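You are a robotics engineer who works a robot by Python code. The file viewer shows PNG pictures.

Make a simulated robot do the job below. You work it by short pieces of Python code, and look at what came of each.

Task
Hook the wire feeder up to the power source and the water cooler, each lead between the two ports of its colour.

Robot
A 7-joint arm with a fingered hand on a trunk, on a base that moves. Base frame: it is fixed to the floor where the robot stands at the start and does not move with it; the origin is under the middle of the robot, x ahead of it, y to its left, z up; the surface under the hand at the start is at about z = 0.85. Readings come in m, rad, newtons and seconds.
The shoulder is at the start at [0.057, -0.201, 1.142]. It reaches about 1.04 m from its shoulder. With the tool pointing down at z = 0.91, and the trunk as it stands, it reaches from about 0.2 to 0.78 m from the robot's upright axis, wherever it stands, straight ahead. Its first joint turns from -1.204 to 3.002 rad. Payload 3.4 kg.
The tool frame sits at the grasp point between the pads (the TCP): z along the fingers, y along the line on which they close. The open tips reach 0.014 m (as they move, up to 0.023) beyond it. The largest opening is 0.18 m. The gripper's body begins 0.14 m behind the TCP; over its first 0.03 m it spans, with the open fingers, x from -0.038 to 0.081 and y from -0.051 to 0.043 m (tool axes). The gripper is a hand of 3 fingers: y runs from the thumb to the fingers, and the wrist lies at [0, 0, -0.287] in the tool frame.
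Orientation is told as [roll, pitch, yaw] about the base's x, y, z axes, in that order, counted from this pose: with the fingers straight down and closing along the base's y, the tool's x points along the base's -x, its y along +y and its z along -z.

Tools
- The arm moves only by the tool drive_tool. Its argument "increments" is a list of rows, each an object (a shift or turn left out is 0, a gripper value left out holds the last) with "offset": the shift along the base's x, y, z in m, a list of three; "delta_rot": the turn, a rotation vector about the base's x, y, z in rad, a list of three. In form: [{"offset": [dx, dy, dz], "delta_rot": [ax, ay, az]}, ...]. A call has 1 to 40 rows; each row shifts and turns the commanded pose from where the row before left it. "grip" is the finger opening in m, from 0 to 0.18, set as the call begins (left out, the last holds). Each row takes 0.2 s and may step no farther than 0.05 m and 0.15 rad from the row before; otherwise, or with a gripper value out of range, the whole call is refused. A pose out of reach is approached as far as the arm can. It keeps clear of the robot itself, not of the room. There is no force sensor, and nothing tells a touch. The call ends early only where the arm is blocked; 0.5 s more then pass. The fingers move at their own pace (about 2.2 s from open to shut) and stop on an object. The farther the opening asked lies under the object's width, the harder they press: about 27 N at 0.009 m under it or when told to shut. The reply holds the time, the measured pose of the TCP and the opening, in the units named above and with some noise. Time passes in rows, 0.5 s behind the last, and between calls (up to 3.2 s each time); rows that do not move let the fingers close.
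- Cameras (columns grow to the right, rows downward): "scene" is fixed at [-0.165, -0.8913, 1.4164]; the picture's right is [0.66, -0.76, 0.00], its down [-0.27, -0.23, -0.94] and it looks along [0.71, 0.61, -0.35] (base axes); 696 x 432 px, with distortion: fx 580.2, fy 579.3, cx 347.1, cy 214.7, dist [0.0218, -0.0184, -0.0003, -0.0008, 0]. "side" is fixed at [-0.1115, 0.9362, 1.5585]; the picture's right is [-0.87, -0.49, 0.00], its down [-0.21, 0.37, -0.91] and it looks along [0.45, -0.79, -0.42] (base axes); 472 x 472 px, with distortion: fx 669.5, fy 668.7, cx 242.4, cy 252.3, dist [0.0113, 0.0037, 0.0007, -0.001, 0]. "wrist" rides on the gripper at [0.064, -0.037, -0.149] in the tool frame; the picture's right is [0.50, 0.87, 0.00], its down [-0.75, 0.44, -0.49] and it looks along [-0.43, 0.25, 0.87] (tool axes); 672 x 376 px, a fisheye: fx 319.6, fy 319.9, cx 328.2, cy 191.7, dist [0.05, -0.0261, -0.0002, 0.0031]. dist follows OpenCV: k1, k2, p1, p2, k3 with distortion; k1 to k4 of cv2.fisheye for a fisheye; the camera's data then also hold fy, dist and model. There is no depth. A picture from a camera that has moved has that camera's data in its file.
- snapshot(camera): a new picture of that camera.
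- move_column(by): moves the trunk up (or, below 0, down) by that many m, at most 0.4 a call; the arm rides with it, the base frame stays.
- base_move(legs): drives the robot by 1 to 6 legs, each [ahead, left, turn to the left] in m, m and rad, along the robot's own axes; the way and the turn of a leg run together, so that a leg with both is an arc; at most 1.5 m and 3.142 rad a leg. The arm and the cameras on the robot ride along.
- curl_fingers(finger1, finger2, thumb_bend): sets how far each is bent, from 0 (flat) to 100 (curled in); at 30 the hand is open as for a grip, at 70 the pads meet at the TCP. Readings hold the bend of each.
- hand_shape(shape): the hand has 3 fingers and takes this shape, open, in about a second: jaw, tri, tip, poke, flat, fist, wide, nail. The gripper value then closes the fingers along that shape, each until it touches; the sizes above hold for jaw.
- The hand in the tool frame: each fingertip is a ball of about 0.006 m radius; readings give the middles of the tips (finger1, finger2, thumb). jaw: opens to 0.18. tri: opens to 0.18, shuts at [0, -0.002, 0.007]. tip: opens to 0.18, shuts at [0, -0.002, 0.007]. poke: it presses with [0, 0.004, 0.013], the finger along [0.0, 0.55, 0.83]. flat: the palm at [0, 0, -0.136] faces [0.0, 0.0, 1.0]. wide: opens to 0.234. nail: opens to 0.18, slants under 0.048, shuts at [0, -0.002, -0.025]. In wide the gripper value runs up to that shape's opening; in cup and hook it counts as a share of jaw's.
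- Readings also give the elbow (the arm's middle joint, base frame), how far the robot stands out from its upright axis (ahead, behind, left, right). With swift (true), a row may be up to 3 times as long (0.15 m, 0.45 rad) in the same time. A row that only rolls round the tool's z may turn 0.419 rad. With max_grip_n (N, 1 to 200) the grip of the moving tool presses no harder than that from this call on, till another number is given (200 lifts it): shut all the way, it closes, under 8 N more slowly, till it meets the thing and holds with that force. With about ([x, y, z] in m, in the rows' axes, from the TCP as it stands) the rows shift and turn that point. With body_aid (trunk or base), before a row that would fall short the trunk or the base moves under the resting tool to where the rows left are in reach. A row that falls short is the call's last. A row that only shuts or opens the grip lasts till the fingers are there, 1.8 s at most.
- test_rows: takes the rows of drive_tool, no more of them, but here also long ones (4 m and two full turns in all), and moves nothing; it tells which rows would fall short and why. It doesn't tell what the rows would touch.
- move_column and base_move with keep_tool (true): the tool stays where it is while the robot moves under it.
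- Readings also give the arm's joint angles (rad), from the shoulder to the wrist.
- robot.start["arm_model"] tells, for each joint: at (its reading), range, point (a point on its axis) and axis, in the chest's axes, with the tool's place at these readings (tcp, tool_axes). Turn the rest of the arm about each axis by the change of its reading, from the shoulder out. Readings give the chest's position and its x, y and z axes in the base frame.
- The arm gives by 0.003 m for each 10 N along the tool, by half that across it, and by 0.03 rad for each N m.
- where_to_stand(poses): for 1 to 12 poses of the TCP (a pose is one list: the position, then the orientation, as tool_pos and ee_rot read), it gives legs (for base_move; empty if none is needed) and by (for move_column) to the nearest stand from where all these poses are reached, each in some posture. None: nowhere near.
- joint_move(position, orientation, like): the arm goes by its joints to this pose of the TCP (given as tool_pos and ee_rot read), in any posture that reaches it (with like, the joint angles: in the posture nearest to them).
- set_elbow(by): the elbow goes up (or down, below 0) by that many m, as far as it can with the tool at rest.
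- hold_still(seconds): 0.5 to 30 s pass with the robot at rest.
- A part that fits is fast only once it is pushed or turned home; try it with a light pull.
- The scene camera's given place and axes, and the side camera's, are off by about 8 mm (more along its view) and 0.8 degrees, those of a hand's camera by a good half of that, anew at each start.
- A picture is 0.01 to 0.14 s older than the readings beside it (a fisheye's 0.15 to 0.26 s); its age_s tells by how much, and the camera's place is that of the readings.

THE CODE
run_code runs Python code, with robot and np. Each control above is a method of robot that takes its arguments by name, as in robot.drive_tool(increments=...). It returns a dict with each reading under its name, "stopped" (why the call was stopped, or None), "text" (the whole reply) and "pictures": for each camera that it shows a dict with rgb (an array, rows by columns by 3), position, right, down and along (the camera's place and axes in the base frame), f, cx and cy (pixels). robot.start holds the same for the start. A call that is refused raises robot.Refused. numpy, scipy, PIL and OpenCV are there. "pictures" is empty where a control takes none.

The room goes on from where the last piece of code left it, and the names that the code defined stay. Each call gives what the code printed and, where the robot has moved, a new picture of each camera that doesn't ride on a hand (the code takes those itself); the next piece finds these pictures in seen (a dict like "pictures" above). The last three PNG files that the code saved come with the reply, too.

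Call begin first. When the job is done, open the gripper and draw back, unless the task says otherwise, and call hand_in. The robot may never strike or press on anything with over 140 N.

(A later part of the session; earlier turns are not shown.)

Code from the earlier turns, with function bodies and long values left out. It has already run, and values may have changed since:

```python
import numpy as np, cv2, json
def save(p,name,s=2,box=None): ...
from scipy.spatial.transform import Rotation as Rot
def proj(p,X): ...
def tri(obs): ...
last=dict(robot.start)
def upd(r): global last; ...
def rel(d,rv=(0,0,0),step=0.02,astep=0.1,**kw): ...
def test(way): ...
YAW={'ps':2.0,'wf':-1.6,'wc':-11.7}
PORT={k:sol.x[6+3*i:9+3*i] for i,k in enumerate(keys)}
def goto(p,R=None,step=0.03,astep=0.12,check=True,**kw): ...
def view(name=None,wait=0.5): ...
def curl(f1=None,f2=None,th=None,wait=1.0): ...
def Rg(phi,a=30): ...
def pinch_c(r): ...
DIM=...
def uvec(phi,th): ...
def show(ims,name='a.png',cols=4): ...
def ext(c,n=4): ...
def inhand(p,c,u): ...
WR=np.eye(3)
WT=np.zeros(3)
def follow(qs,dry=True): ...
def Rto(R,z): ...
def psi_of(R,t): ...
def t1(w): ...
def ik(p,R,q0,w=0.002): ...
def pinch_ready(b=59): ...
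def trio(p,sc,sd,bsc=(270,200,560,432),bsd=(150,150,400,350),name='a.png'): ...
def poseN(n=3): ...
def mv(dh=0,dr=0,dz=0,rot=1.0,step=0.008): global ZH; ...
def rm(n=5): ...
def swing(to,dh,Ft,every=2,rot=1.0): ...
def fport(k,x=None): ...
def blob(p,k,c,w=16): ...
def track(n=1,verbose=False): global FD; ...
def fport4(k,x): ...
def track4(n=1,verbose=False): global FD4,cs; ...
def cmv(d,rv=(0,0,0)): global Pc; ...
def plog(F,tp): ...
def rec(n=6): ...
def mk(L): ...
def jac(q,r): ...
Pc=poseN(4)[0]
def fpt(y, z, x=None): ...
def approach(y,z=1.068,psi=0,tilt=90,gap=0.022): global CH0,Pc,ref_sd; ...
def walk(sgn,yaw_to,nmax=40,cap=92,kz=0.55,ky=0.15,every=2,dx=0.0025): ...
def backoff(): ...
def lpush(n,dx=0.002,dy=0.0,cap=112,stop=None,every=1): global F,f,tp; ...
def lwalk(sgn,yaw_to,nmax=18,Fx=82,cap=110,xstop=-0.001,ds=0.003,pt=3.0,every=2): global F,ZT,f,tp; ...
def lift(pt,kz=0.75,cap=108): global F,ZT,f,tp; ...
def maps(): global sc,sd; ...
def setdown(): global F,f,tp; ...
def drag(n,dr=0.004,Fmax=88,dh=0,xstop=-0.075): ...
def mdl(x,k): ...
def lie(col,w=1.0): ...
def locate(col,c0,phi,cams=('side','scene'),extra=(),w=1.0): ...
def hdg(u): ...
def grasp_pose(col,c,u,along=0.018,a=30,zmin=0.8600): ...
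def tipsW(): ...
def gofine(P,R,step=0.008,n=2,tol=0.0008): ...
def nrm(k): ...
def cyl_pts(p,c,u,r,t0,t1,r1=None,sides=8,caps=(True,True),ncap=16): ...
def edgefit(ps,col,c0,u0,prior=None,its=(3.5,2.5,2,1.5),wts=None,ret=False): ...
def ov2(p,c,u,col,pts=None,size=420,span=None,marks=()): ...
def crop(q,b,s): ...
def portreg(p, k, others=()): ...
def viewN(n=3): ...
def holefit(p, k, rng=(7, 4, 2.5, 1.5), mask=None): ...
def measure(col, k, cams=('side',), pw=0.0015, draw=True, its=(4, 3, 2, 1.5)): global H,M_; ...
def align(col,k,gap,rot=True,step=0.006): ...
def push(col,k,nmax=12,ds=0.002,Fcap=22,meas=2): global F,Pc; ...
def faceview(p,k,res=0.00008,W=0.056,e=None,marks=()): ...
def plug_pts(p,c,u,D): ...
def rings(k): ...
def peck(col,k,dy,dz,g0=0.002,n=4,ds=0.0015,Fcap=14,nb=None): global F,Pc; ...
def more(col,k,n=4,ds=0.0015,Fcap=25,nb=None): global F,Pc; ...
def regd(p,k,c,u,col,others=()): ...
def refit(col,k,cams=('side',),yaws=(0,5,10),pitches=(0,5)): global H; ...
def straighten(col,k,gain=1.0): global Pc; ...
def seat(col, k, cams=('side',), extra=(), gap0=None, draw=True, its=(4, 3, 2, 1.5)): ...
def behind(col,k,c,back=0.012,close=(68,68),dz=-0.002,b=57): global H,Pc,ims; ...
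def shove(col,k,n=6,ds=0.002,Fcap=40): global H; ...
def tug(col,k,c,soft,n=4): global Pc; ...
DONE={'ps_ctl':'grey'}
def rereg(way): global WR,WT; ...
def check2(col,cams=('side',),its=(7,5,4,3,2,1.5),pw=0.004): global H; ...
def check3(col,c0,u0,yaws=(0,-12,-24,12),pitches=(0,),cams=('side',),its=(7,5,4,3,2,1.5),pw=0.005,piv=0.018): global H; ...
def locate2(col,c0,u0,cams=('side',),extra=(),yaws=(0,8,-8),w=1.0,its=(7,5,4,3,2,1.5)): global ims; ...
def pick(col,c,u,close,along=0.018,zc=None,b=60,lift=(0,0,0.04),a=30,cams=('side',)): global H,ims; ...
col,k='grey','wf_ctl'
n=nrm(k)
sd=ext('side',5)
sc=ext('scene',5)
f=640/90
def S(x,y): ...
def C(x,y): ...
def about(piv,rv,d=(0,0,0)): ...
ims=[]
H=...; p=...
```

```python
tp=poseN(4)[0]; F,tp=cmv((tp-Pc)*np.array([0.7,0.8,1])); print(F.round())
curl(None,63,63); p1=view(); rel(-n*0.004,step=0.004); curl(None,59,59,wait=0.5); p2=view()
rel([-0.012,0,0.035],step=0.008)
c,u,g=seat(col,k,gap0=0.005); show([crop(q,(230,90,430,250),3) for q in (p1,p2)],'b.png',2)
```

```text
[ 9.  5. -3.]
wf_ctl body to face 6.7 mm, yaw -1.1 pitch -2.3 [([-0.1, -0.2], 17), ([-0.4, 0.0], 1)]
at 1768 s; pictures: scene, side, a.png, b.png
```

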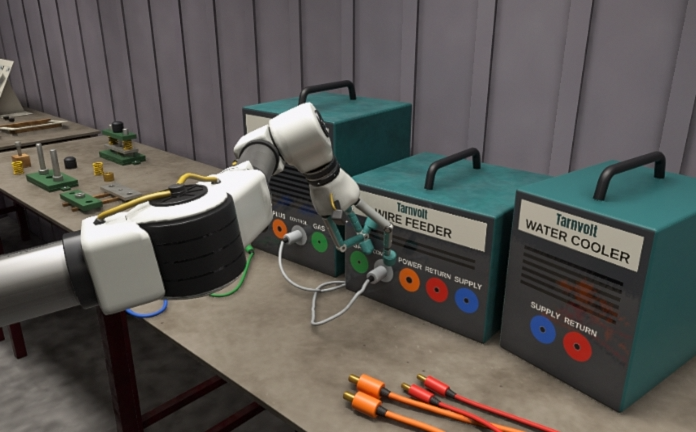

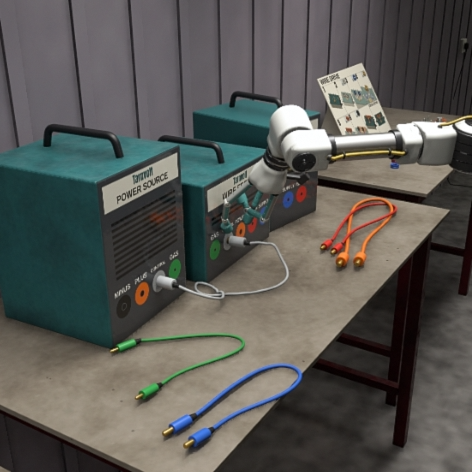

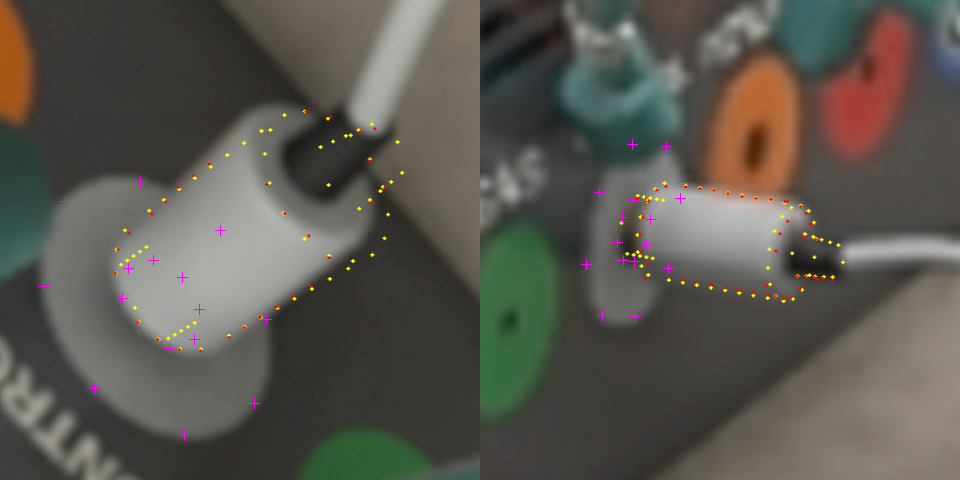

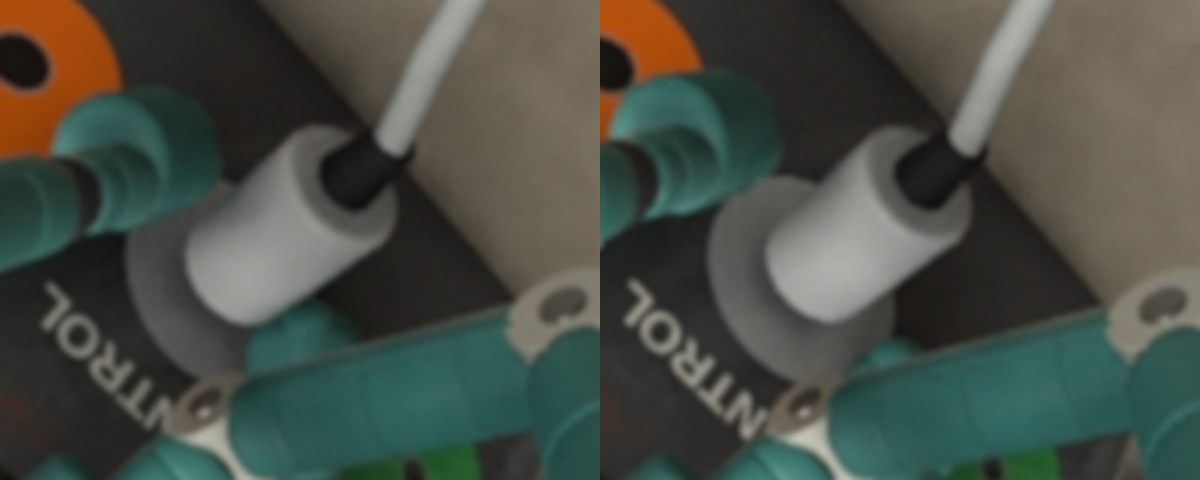

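```python
def fscore(data,c,u,D): return sum(((abs(((proj(d[0],plug_pts(d[0],c,u,D)[0])-d[1])*d[2]).sum(1))<0.6)&d[3]).sum() for d in data)
def seat(col,k,cams=('side',),extra=(),gap0=None,draw=True,its=(4,3,2,1.5),yaws=(0,5,-5),pitches=(0,4),gaps=None):
    D=DIM[col]; n=nrm(k); g0=(0.002 if gap0 is None else gap0); c0=PORT[k]-n*(D['L']+g0); sib=tuple(kk for kk in PORT if kk[:2]==k[:2] and kk!=k); lf=np.cross([0,0,1.],n)
    ps=[regd(q,k,c0,n,col,sib) for q in [viewN(3)]+list(extra)+[ext(cn,5) for cn in cams]]
    def prior(c,u):
        m=c+u*((PORT[k]-c)@n/(u@n))-PORT[k]; return np.r_[m@lf/0.0007,m[2]/0.0007,(u-n)/0.15]
    res=[]
    for gg in (gaps or (g0,)):
      for y in yaws:
        for pt in pitches:
            u0=uvec(np.radians(YAW[k[:2]]+y),np.radians(pt)); c,u,data=edgefit(ps,col,PORT[k]-u0*(D['L']+gg),u0,prior=prior,its=its,ret=True); res.append((fscore(data,c,u,D),c,u,data))
    s_,c,u,data=max(res,key=lambda a:a[0]); g=(PORT[k]-c-u*D['L'])@n
    print(k,'body to face %.1f mm, yaw %.1f pitch %.1f'%(g*1e3,hdg(u)-YAW[k[:2]],np.degrees(np.arcsin(u[2]))),'score',s_,[(r[0],round((PORT[k]-r[1]-r[2]*D['L'])@n*1e3,1)) for r in res],[q['reg'] for q in ps])
    if draw: show([ov2(d[0],c,u,col,d[1][d[3]],size=480,span=110 if d[0]['model']=='fisheye' else 50,marks=rings(k)) for d in data],'a.png',3)
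    return c,u,g
c,u,g=seat(col,k,gap0=0.005,cams=('side','scene'))
```

```text
wf_ctl body to face 6.6 mm, yaw 5.1 pitch -0.7 score 123 [(np.int64(123), np.float64(6.6)), (np.int64(106), np.float64(6.8)), (np.int64(121), np.float64(6.7)), (np.int64(122), np.float64(6.6)), (np.int64(81), np.float64(7.1)), (np.int64(86), np.float64(6.9))] [([0.1, 0.9], 18), ([-0.4, 0.0], 1), ([-0.4, -0.4], 4)]
at 1769 s; pictures: scene, side, a.png
```

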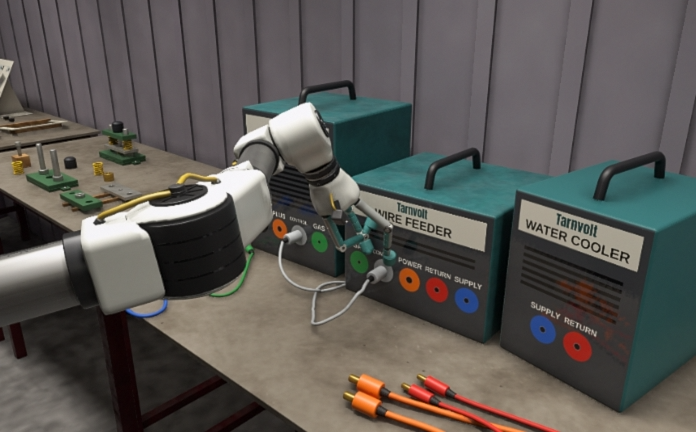

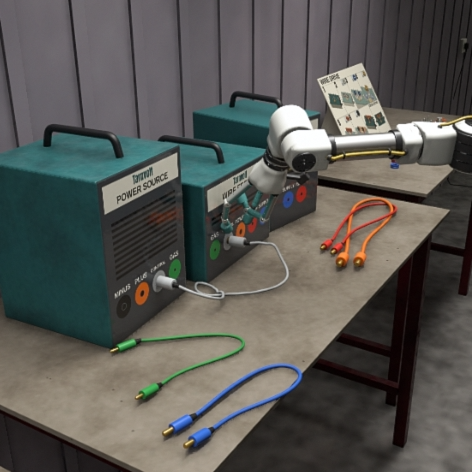

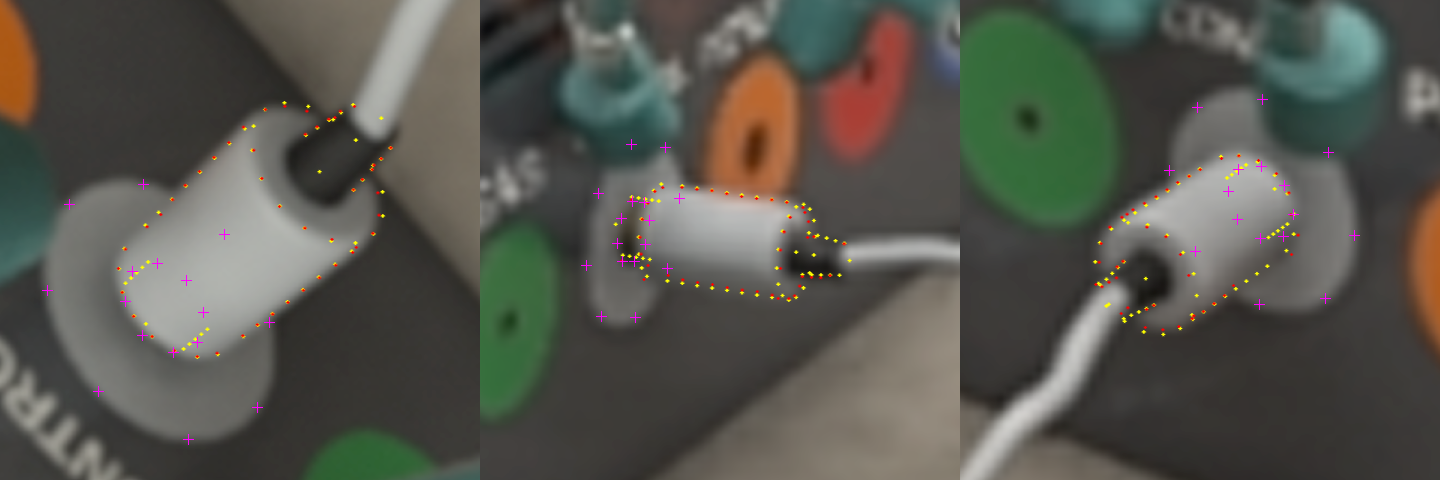

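```python
def behind(col,k,c,u=None,back=0.012,close=(68,68),dz=-0.002,b=57):
    global Pc,H,ims
    n=nrm(k); u=n if u is None else u; R_=Rg(YAW[k[:2]],30); G=c-u*back+[0,0,dz]; P_=G-R_@pinch_c(0.004)
    curl(None,b,b,wait=0.5)
    goto(P_+[0,0,0.015],R_,step=0.008,astep=0.08); gofine(P_,R_,step=0.005,n=1)
    p=view(); H=inhand(p,c,u); ims=[]; measure(col,k,pw=0.003)
    p=M_['p']; d=(M_['c']-M_['u']*back+[0,0,dz])-R_@pinch_c(0.004)-p['tp']
    if np.linalg.norm(d)>0.001: rel(d,step=0.004); H=(H[0]-R_.T@d,H[1])
    curl(None,*close); Pc=poseN(4)[0]; measure(col,k,pw=0.003); print(last['fingertips'][1:],last['bend'])
rel([-0.02,0,0],step=0.008)
behind(col,k,c,u); show(ims,'a.png',4); save(M_['p'],'b.png',1.5)
```

```text
gap -5.6 dy 0.6 dz 0.5 yaw 5.3 pitch -0.5 | hand [-16.2  -6.6  12. ] off [-0.2  0.9  0.3] [([0.7, 1.3], 18), ([-0.3, 0.1], 2)]
gap -4.9 dy 0.1 dz 0.8 yaw 4.6 pitch -0.8 | hand [-15.3  -6.9  10.3] off [0.  0.2 0.2] [([-0.0, 0.4], -45), ([-0.3, 0.1], 2)]
[[-0.01, 0.0058, 0.008], [0.0, -0.0114, 0.0072]] [100.0, 68.0, 67.0]
at 1778 s; pictures: scene, side, a.png, b.png
```

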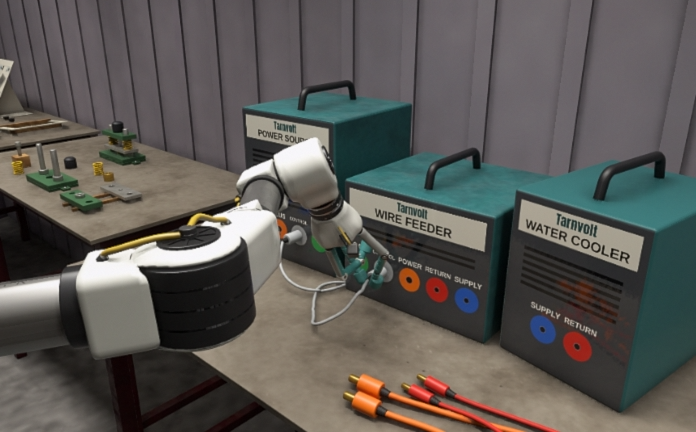

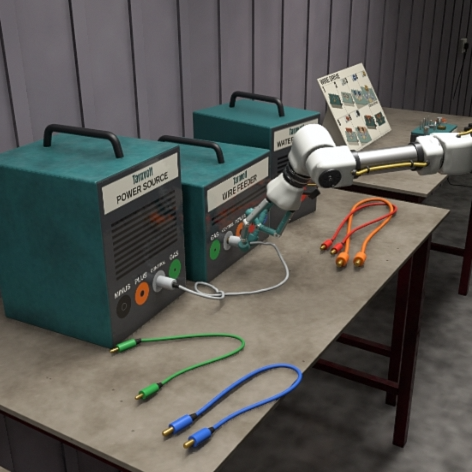

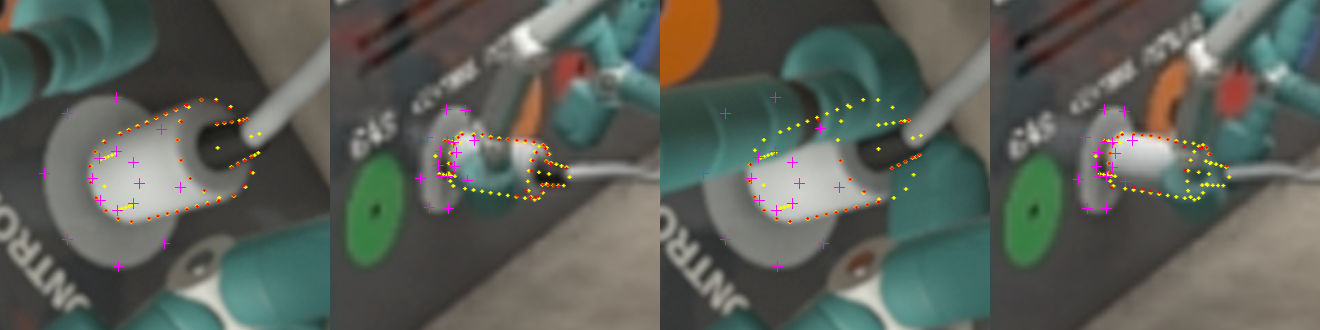

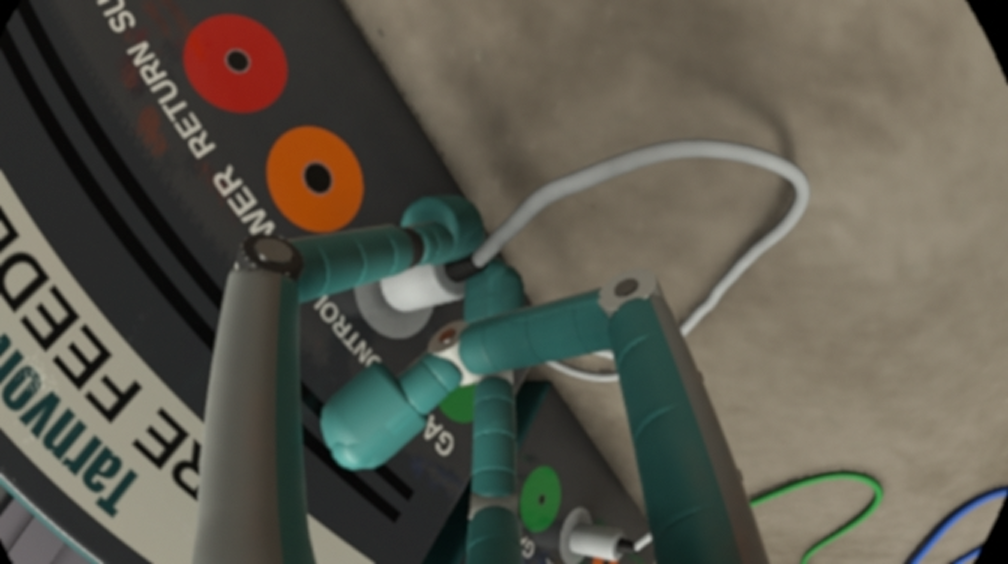

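```python
def shove2(col,k,n=7,ds=0.002,Fcap=38,nb=None,u=None):
    global Pc,F,outs
    nn=nrm(k); d=nn if u is None else u; P0=poseN(4)[0]; outs=[]
    for i in range(n):
        F,tp=cmv(d*ds); p=viewN(2); tp,tR=p['tp'],p['tR']; lag=Pc-tp; F=tR@(np.array([6667,6667,3333])*(tR.T@lag))
        print('moved',((tp-P0)*1e3).round(1),'F',F.round(),(np.array(last['fingertips'][1:])*1e3).round().astype(int).tolist())
        outs.append(faceview(p,k,res=0.0003,W=0.09,e=None))
        if F@nn>Fcap: break
    show(outs,'a.png',4)
shove2(col,k)
```

```text
moved [ 2.2  0.6 -0.1] F [-1. -4.  1.] [[-10, 6, 8], [1, -11, 8]]
moved [ 3.   0.1 -0.2] F [ 7. -0.  3.] [[-10, 6, 8], [0, -11, 7]]
moved [ 4.1  2.  -0.9] F [ 12. -12.   7.] [[-9, 6, 7], [-1, -11, 7]]
moved [ 5.5  0.8 -0.1] F [15. -5.  4.] [[-9, 7, 6], [0, -12, 8]]
moved [ 6.8  1.5 -1.1] F [21. -9. 10.] [[-7, 6, 8], [0, -10, 6]]
moved [ 7.2  1.2 -1.1] F [30. -7. 12.] [[-7, 6, 8], [0, -10, 6]]
moved [11.9  0.8 -0.3] F [13. -4.  5.] [[-6, 8, 7], [1, -17, 9]]
at 1787 s; pictures: scene, side, a.png
```

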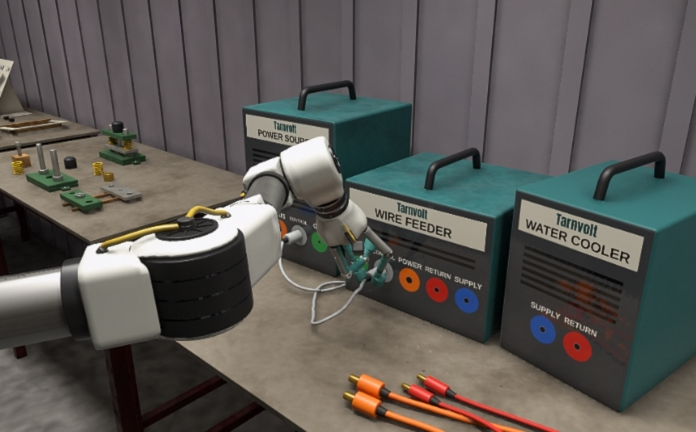

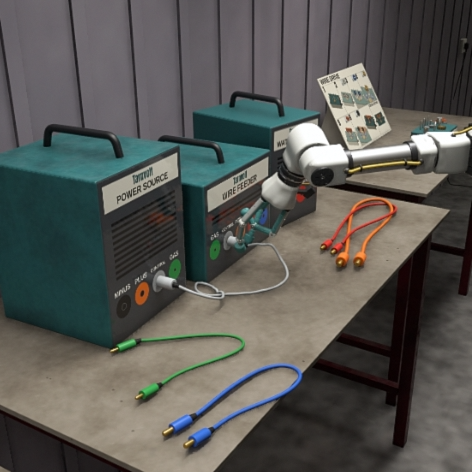

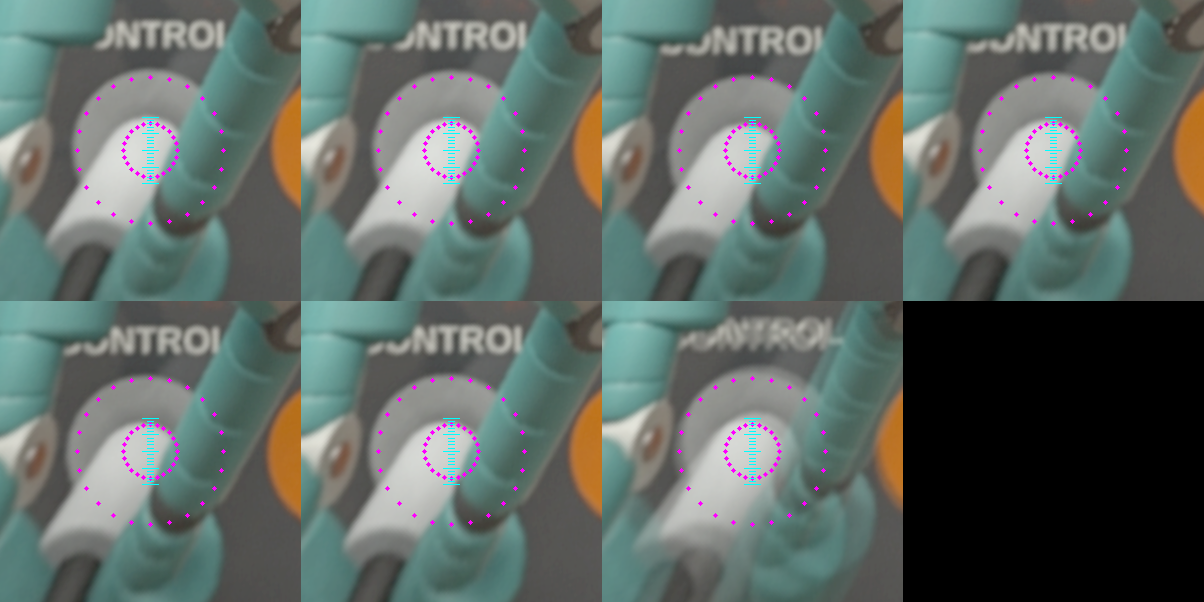

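```python
def leave(k,back=0.006,b=58):
    n=nrm(k); tp=poseN(3)[0]; rel((tp-Pc)-n*0.001,step=0.004); curl(None,63,63,wait=0.5); rel(-n*back,step=0.004); curl(None,b,b,wait=0.5); rel([0,0,0.032],step=0.008)
leave(k); c,u,g=seat(col,k,gap0=0.002,gaps=(0.001,0.005),pitches=(0,))
```

```text
wf_ctl body to face 4.8 mm, yaw 3.9 pitch 1.2 score 72 [(np.int64(68), np.float64(3.6)), (np.int64(67), np.float64(3.9)), (np.int64(53), np.float64(4.9)), (np.int64(69), np.float64(4.7)), (np.int64(72), np.float64(4.8)), (np.int64(50), np.float64(6.4))] [([0.2, 1.3], 14), ([-0.2, 0.1], 2)]
at 1794 s; pictures: scene, side, a.png
```

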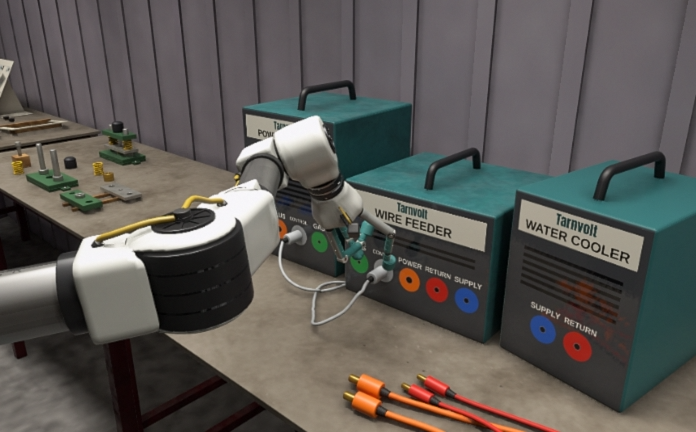

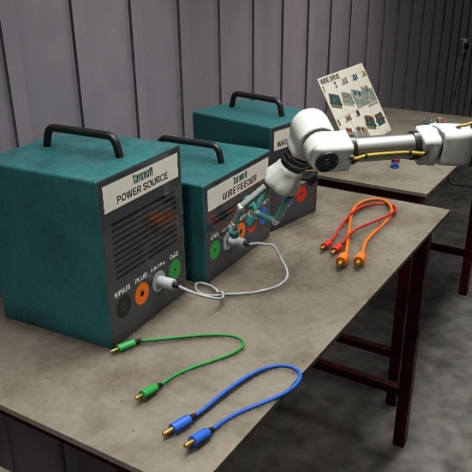

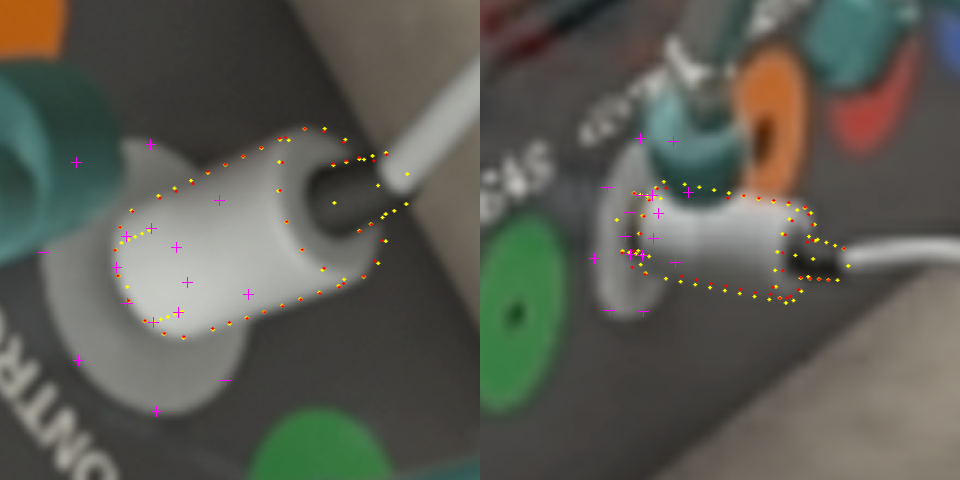

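```python
behind(col,k,c,u,back=0.011,close=(75,75),dz=-0.001)
c1,u1=M_['c'],M_['u']
for i in range(2):
    F,tp=cmv(np.array([0,0.002,0])); p=view(); H=inhand(p,M_['c'],M_['u']); print(F.round(),(np.array(last['fingertips'][1:])*1e3).round().tolist()); measure(col,k,pw=0.003)
show(ims,'a.png',4); save(M_['p'],'b.png',1.5)
```

```text
goto err [-0.0001 -0.0032 -0.0008] 0.002 None
gap -6.5 dy 0.3 dz 0.6 yaw 3.9 pitch 1.5 | hand [-13.9  -6.9  10. ] off [-0.3  1.   0.2] [([1.0, 1.3], 18), ([-0.3, 0.0], 1)]
gap -5.3 dy -0.2 dz 0.9 yaw 0.3 pitch 2.3 | hand [-13.9  -4.4  11.8] off [-0.4  0.6 -0.1] [([1.0, 0.5], -42), ([-0.3, 0.1], 2)]
[[-0.001, 0.0059, 0.0033], [-0.0002, -0.0064, 0.0073]] [100.0, 71.0, 69.0]
[-7. 11. -3.] [[-1.0, 6.0, 3.0], [0.0, -8.0, 7.0]]
gap -5.3 dy -0.2 dz 0.8 yaw -1.4 pitch 2.6 | hand [-13.8  -4.7  11.8] off [ 0.7 -0.5  0.8] [([-1.7, 0.3], -46), ([-0.3, 0.1], 2)]
[4. 3. 1.] [[-1.0, 6.0, 3.0], [0.0, -8.0, 7.0]]
gap -4.7 dy -0.2 dz 1.3 yaw -4.1 pitch 2.3 | hand [-13.4  -5.   12.1] off [-0.6  0.1 -0.8] [([1.2, -0.7], -41), ([-0.3, 0.1], 2)]
at 1806 s; pictures: scene, side, a.png, b.png
```

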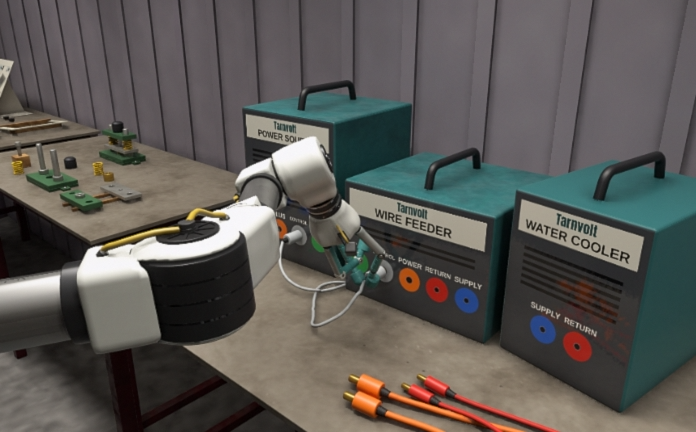

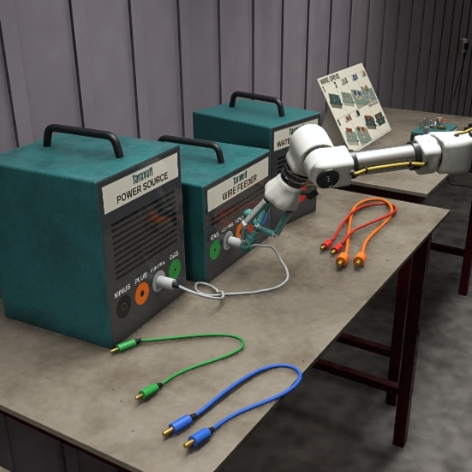

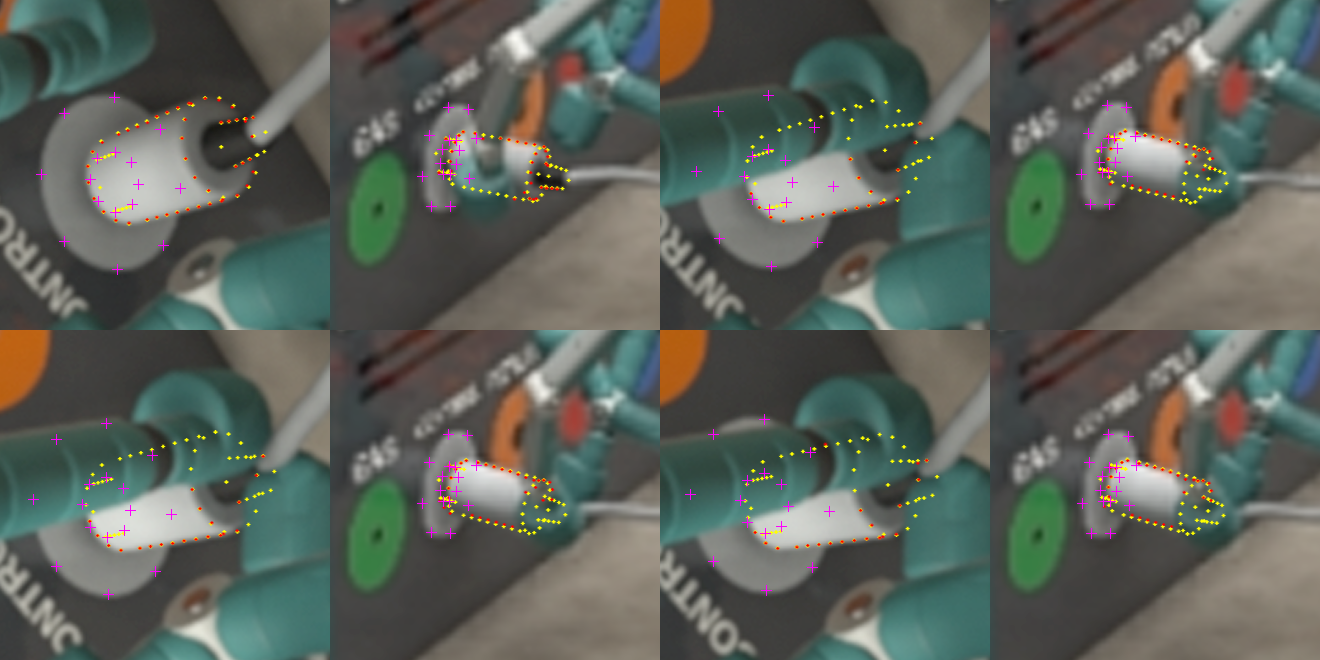

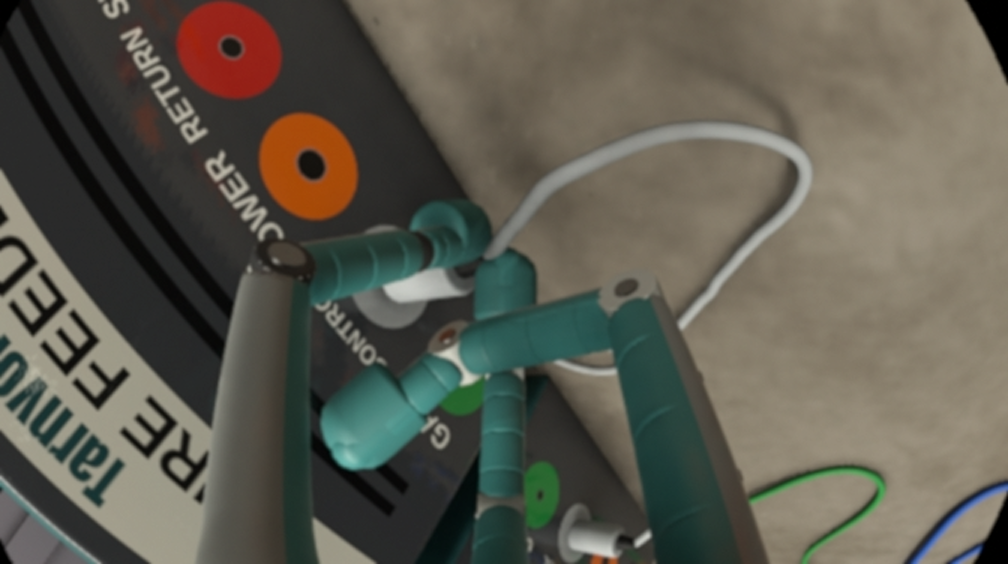

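```python
F,tp=cmv(np.array([0,-0.003,0.0008])); p=view(); H=inhand(p,M_['c'],M_['u']); ims=[]; measure(col,k,pw=0.003)
shove2(col,k,n=7,Fcap=40)
```

```text
gap -5.1 dy -0.1 dz 1.0 yaw -1.4 pitch 1.8 | hand [-14.1  -4.3  12.7] off [ 0.5 -0.2  0.6] [([-1.0, 0.4], -44), ([-0.3, 0.1], 2)]
moved [ 1.4  0.8 -0.3] F [ 1. -2. -3.] [[-1, 6, 2], [0, -7, 7]]
moved [ 2.   0.9 -1.1] F [11. -2.  2.] [[0, 7, 3], [-1, -6, 7]]
moved [ 1.9  0.8 -0.8] F [23. -2.  4.] [[0, 8, 1], [0, -5, 7]]
moved [ 5.   1.5 -1.1] F [17. -6.  4.] [[1, 9, 2], [0, -5, 6]]
moved [ 6.3  1.1 -0.8] F [20. -3.  3.] [[1, 9, 1], [0, -4, 5]]
moved [ 8.1  0.3 -0.7] F [21.  3.  3.] [[3, 10, 2], [0, -4, 5]]
moved [ 8.4 -1.  -1.2] F [32. 11.  8.] [[3, 11, 1], [0, -4, 5]]
at 1815 s; pictures: scene, side, a.png
```

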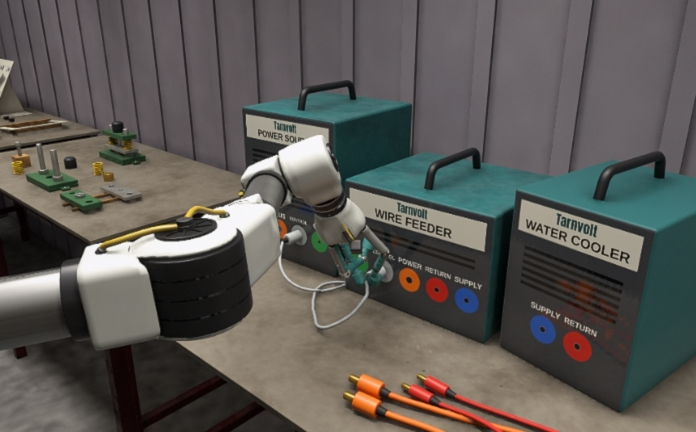

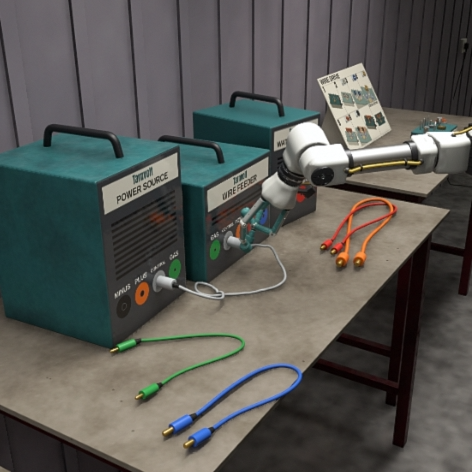

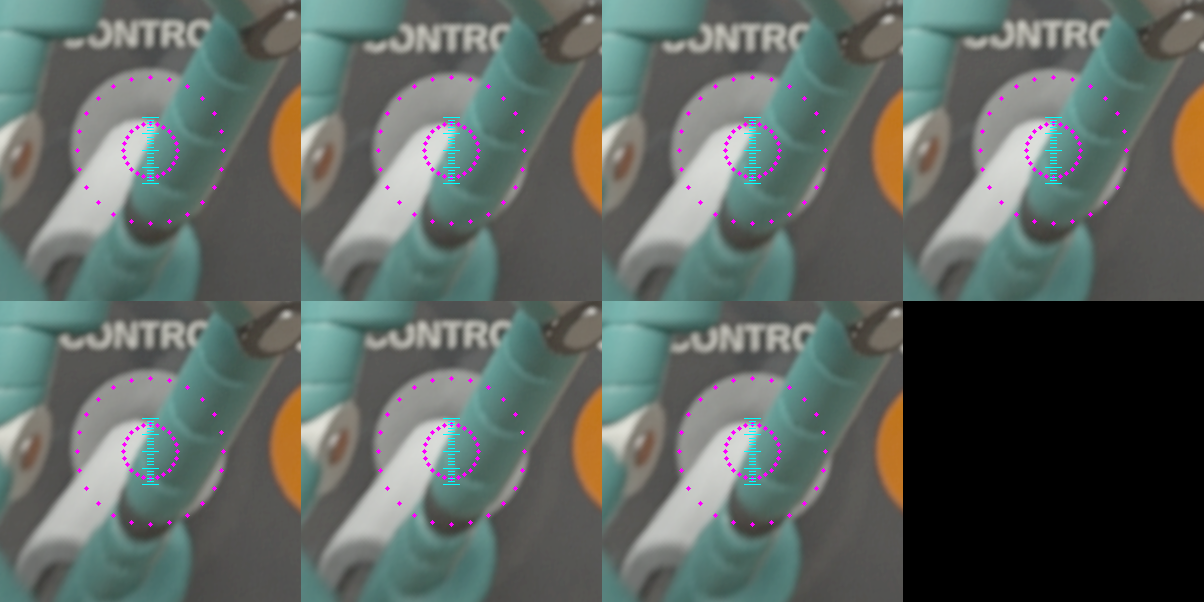

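```python
ims=[]; c,u,g=seat(col,k,gap0=0.005,cams=('side','scene'),yaws=(0,-4,-8),pitches=(0,3)); print(tipsW())
```

```text
wf_ctl body to face 5.3 mm, yaw -3.4 pitch 1.9 score 60 [(np.int64(60), np.float64(5.3)), (np.int64(59), np.float64(5.1)), (np.int64(58), np.float64(5.1)), (np.int64(57), np.float64(5.0)), (np.int64(59), np.float64(5.0)), (np.int64(58), np.float64(5.0))] [([-0.6, -0.6], -44), ([-0.3, 0.1], 2), ([-0.5, -0.4], 3)]
[[ 0.5844 -0.2924  1.0096]
 [ 0.5737 -0.2848  0.9212]
 [ 0.5847 -0.2963  0.923 ]]
at 1816 s; pictures: scene, side, a.png
```

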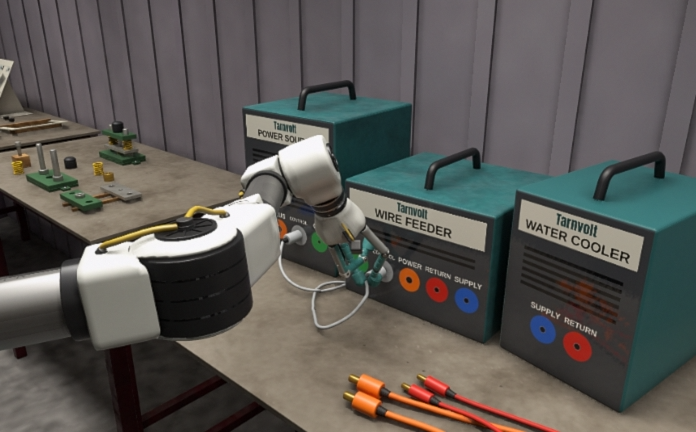

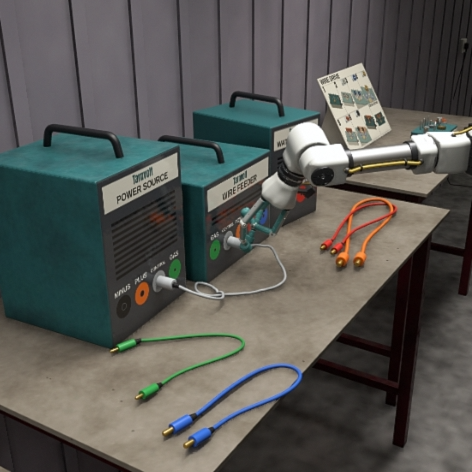

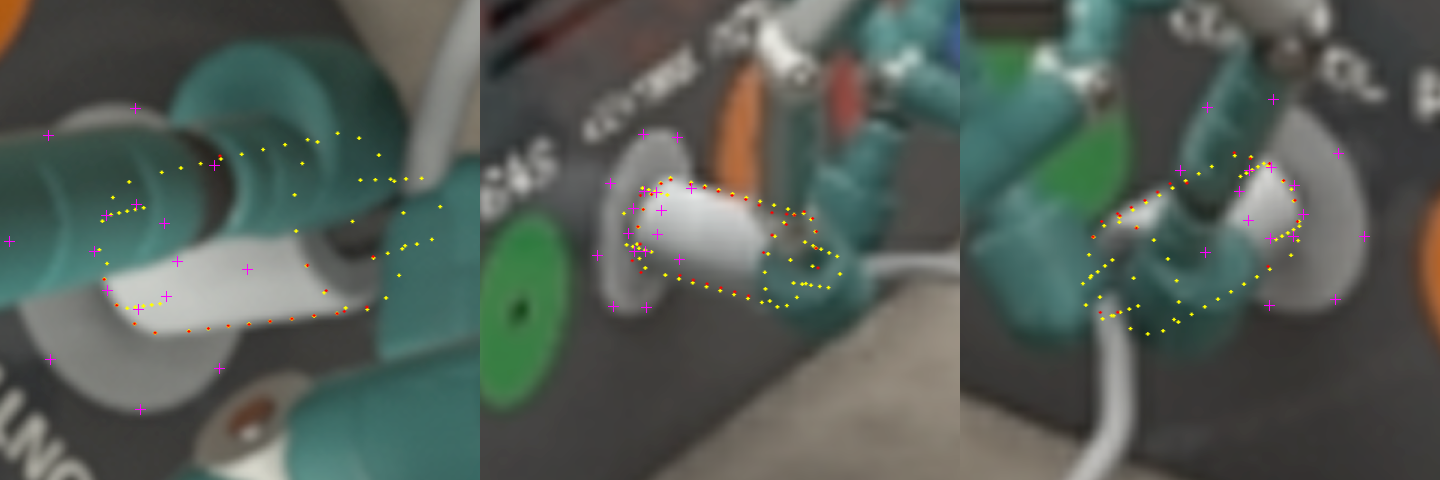

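```python
P0=poseN(4)[0]; outs=[]
for d in ([0,-0.002,0.0005],[0,-0.002,0.0005],n*0.0015,n*0.0015):
    F,tp=cmv(np.array(d,float)); p=viewN(2); tp,tR=p['tp'],p['tR']; lag=Pc-tp; F=tR@(np.array([6667,6667,3333])*(tR.T@lag))
    print('moved',((tp-P0)*1e3).round(1),'F',F.round(),(np.array(last['fingertips'][1:])*1e3).round().astype(int).tolist()); outs.append(faceview(p,k,res=0.0003,W=0.09,e=None))
    if F@n>46: break
show(outs,'b.png',4); c,u,g=seat(col,k,gap0=0.003,cams=('side','scene'),yaws=(0,-3,3),pitches=(0,),gaps=(0.001,0.005))
```

```text
moved [-0.  -0.8  0.6] F [32.  3.  8.] [[3, 11, 1], [0, -2, 6]]
moved [ 1.6 -3.6  0. ] F [24.  8. 10.] [[4, 11, 1], [0, -4, 6]]
moved [ 3.4 -3.3  1.1] F [20.  7.  5.] [[4, 11, 1], [0, -4, 6]]
moved [ 4.7 -2.8  1.5] F [21.  4.  4.] [[4, 11, 1], [0, -4, 6]]
wf_ctl body to face 1.1 mm, yaw 0.4 pitch 1.0 score 57 [(np.int64(56), np.float64(1.0)), (np.int64(57), np.float64(1.1)), (np.int64(57), np.float64(1.0)), (np.int64(55), np.float64(1.2)), (np.int64(54), np.float64(1.2)), (np.int64(55), np.float64(1.1))] [([-0.3, 1.8], -45), ([-0.3, 0.1], 1), ([-0.5, -0.4], 3)]
at 1821 s; pictures: scene, side, b.png, a.png
```

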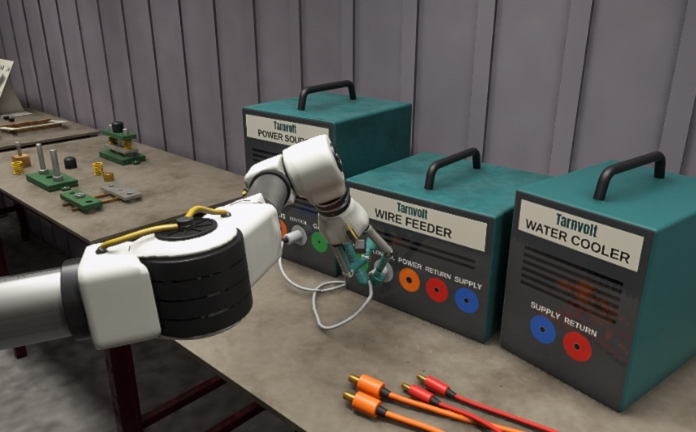

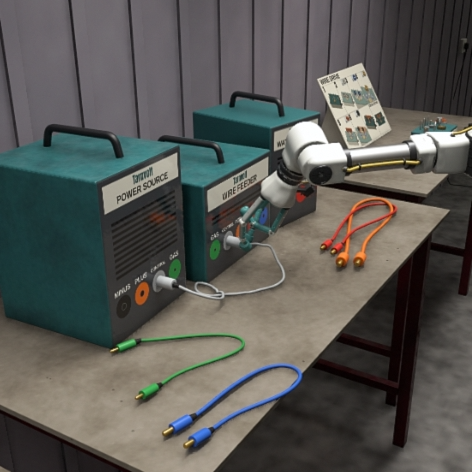

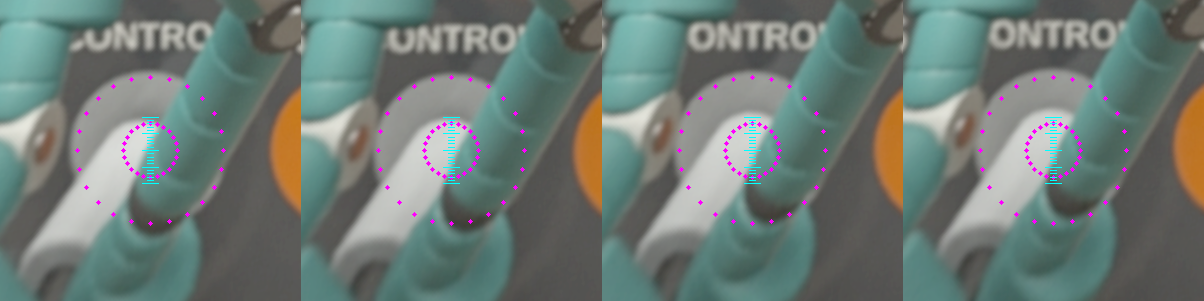

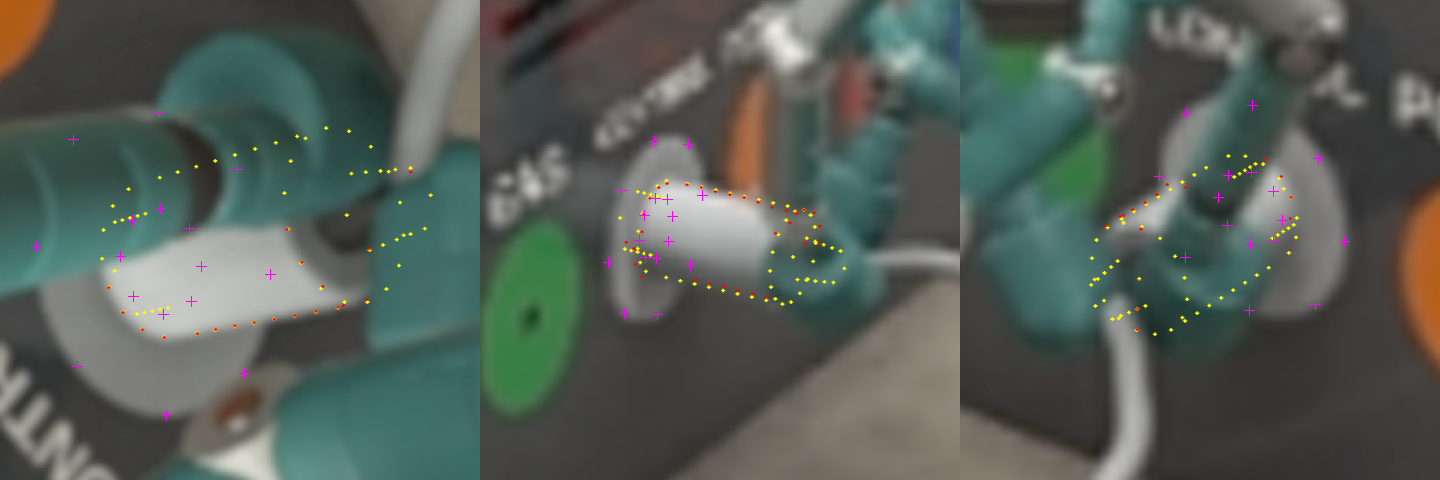

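```python
shove2(col,k,n=3,ds=0.0015,Fcap=33)
leave(k); c,u,g=seat(col,k,gap0=0.001,gaps=(0.0,0.003),yaws=(0,3),pitches=(0,),cams=('side','scene'))
```

```text
moved [-1.   0.3  0.9] F [33.  1.  4.] [[5, 11, 0], [0, -3, 6]]
wf_ctl body to face 0.8 mm, yaw 1.9 pitch 0.3 score 109 [(np.int64(107), np.float64(0.7)), (np.int64(108), np.float64(0.7)), (np.int64(109), np.float64(0.8)), (np.int64(109), np.float64(0.8))] [([1.1, 1.4], 15), ([-0.3, 0.1], 2), ([-0.5, -0.4], 3)]
at 1829 s; pictures: scene, side, a.png
```

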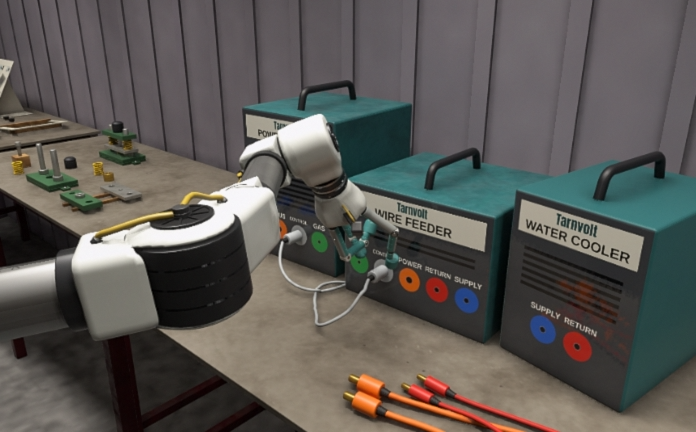

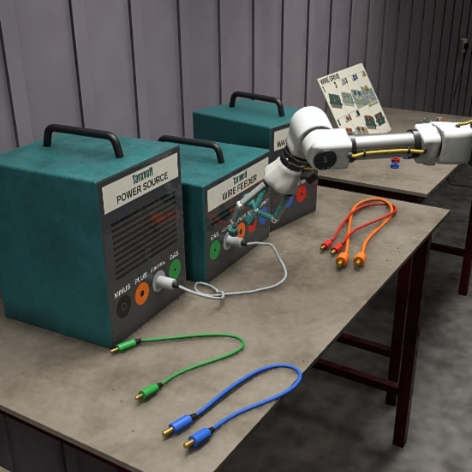

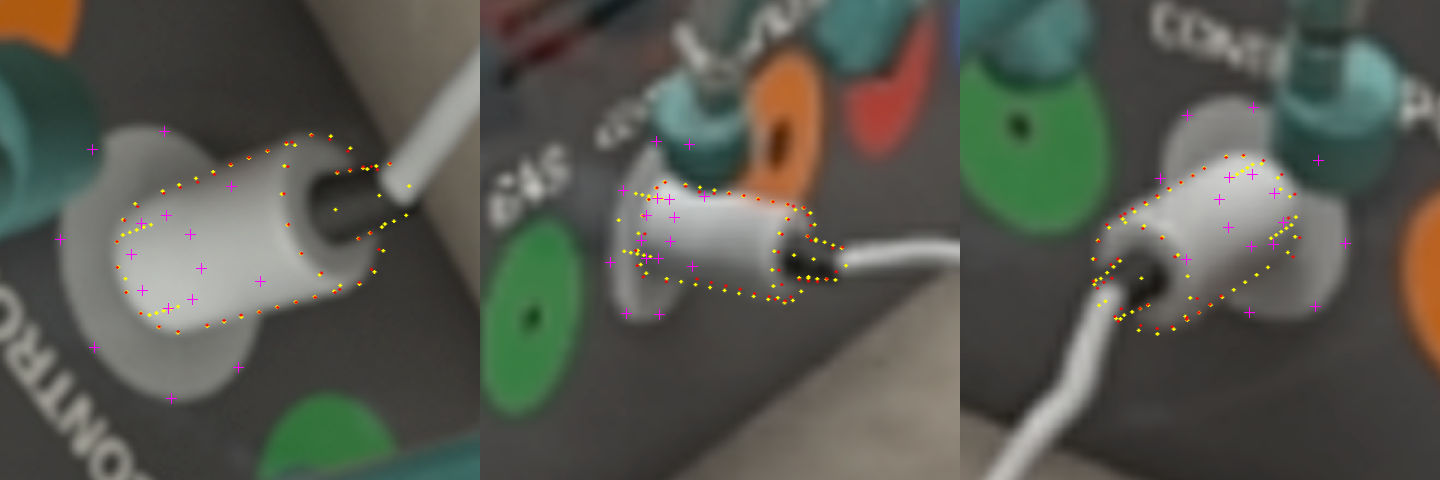

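```python
DONE['wf_ctl']='grey'
goto([0.50,-0.25,1.0],Rg(0,30),step=0.02)
print({k_:last[k_] for k_ in last if k_ not in ('text','pictures')})
print(WR,WT)
```

```text
{'stopped': None, 'time': 1830.1, 'tool_pos': [0.5001, -0.2559, 1.0014], 'ee_rot': [-0.284, -0.446, 0.572], 'opening': 0.072, 'shape': 'fingers', 'bend': [100.0, 57.0, 57.0], 'fingertips': [[-0.0386, -0.0221, -0.0703], [-0.0306, 0.0182, 0.0082], [-0.0004, -0.0349, 0.0071]], 'joint angles': [1.916, 0.796, -1.665, 1.765, 1.286, -1.326, -1.061], 'elbow': [0.0766, -0.4875, 1.2081], "joints allow a turn about the tool's z of": [4.189, -1.92], 'trunk travel left (down, up)': [-0.25, 0.292], 'robot x, y, heading': [-0.2694, -0.0328, 0.004], 'stands out': [0.796, 0.285, 0.256, 0.533], 'chest position': [-0.2271, -0.0395, 1.1456], 'chest axes': [[0.9923, 0.0052, -0.124], [-0.0047, 1.0, 0.0043], [0.1241, -0.0037, 0.9923]]}
[[ 0.9999 -0.0102  0.    ]
 [ 0.0102  0.9999  0.    ]
 [ 0.      0.      1.    ]] [-0.0023 -0.0009  0.    ]
at 1830 s; pictures: scene, side
```

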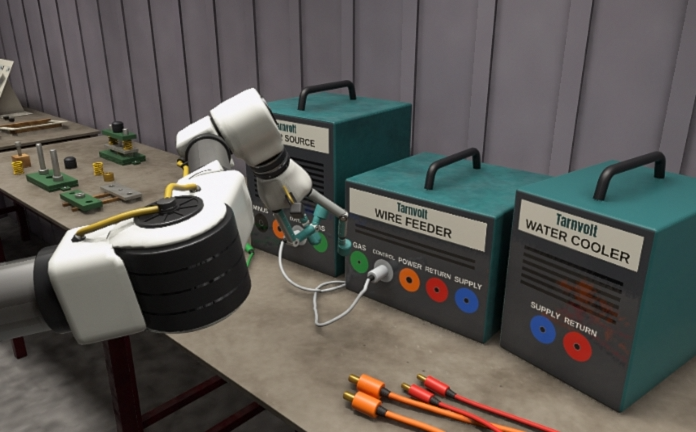

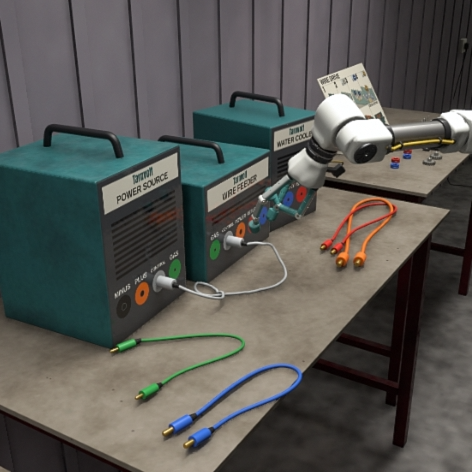

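```python
upd(robot.base_move(legs=[[0.12,0.10,0]],keep_tool=True)); print(last['robot x, y, heading'],last['elbow'],last['joint angles'],last['stands out'])
w=[([0.5,0.0,1.0],Rg(40,30)),([0.497,0.21,0.92],Rg(90,30)),([0.497,0.21,0.865],Rg(90,30)),([0.497,0.21,0.92],Rg(90,30)),([0.45,0.0,0.93],Rg(30,30)),([0.42,-0.3,0.93],Rg(0,30)),([0.61,-0.2285,0.93],Rg(0,30)),([0.55,-0.1,0.93],Rg(0,30)),([0.63,-0.1,0.93],Rg(0,30))]
print(test(w))
```

```text
[-0.1455, 0.0667, 0.004] [0.0768, -0.484, 1.186] [1.974, 1.194, -1.653, 2.147, 1.311, -1.381, -1.094] [0.676, 0.275, 0.265, 0.626]
every row is in reach
fingertips at the last pose, as now bent (base frame): [[0.633, -0.101, 1.013], [0.65, -0.069, 0.932], [0.649, -0.131, 0.933]]
at 1834 s; pictures: scene, side
```

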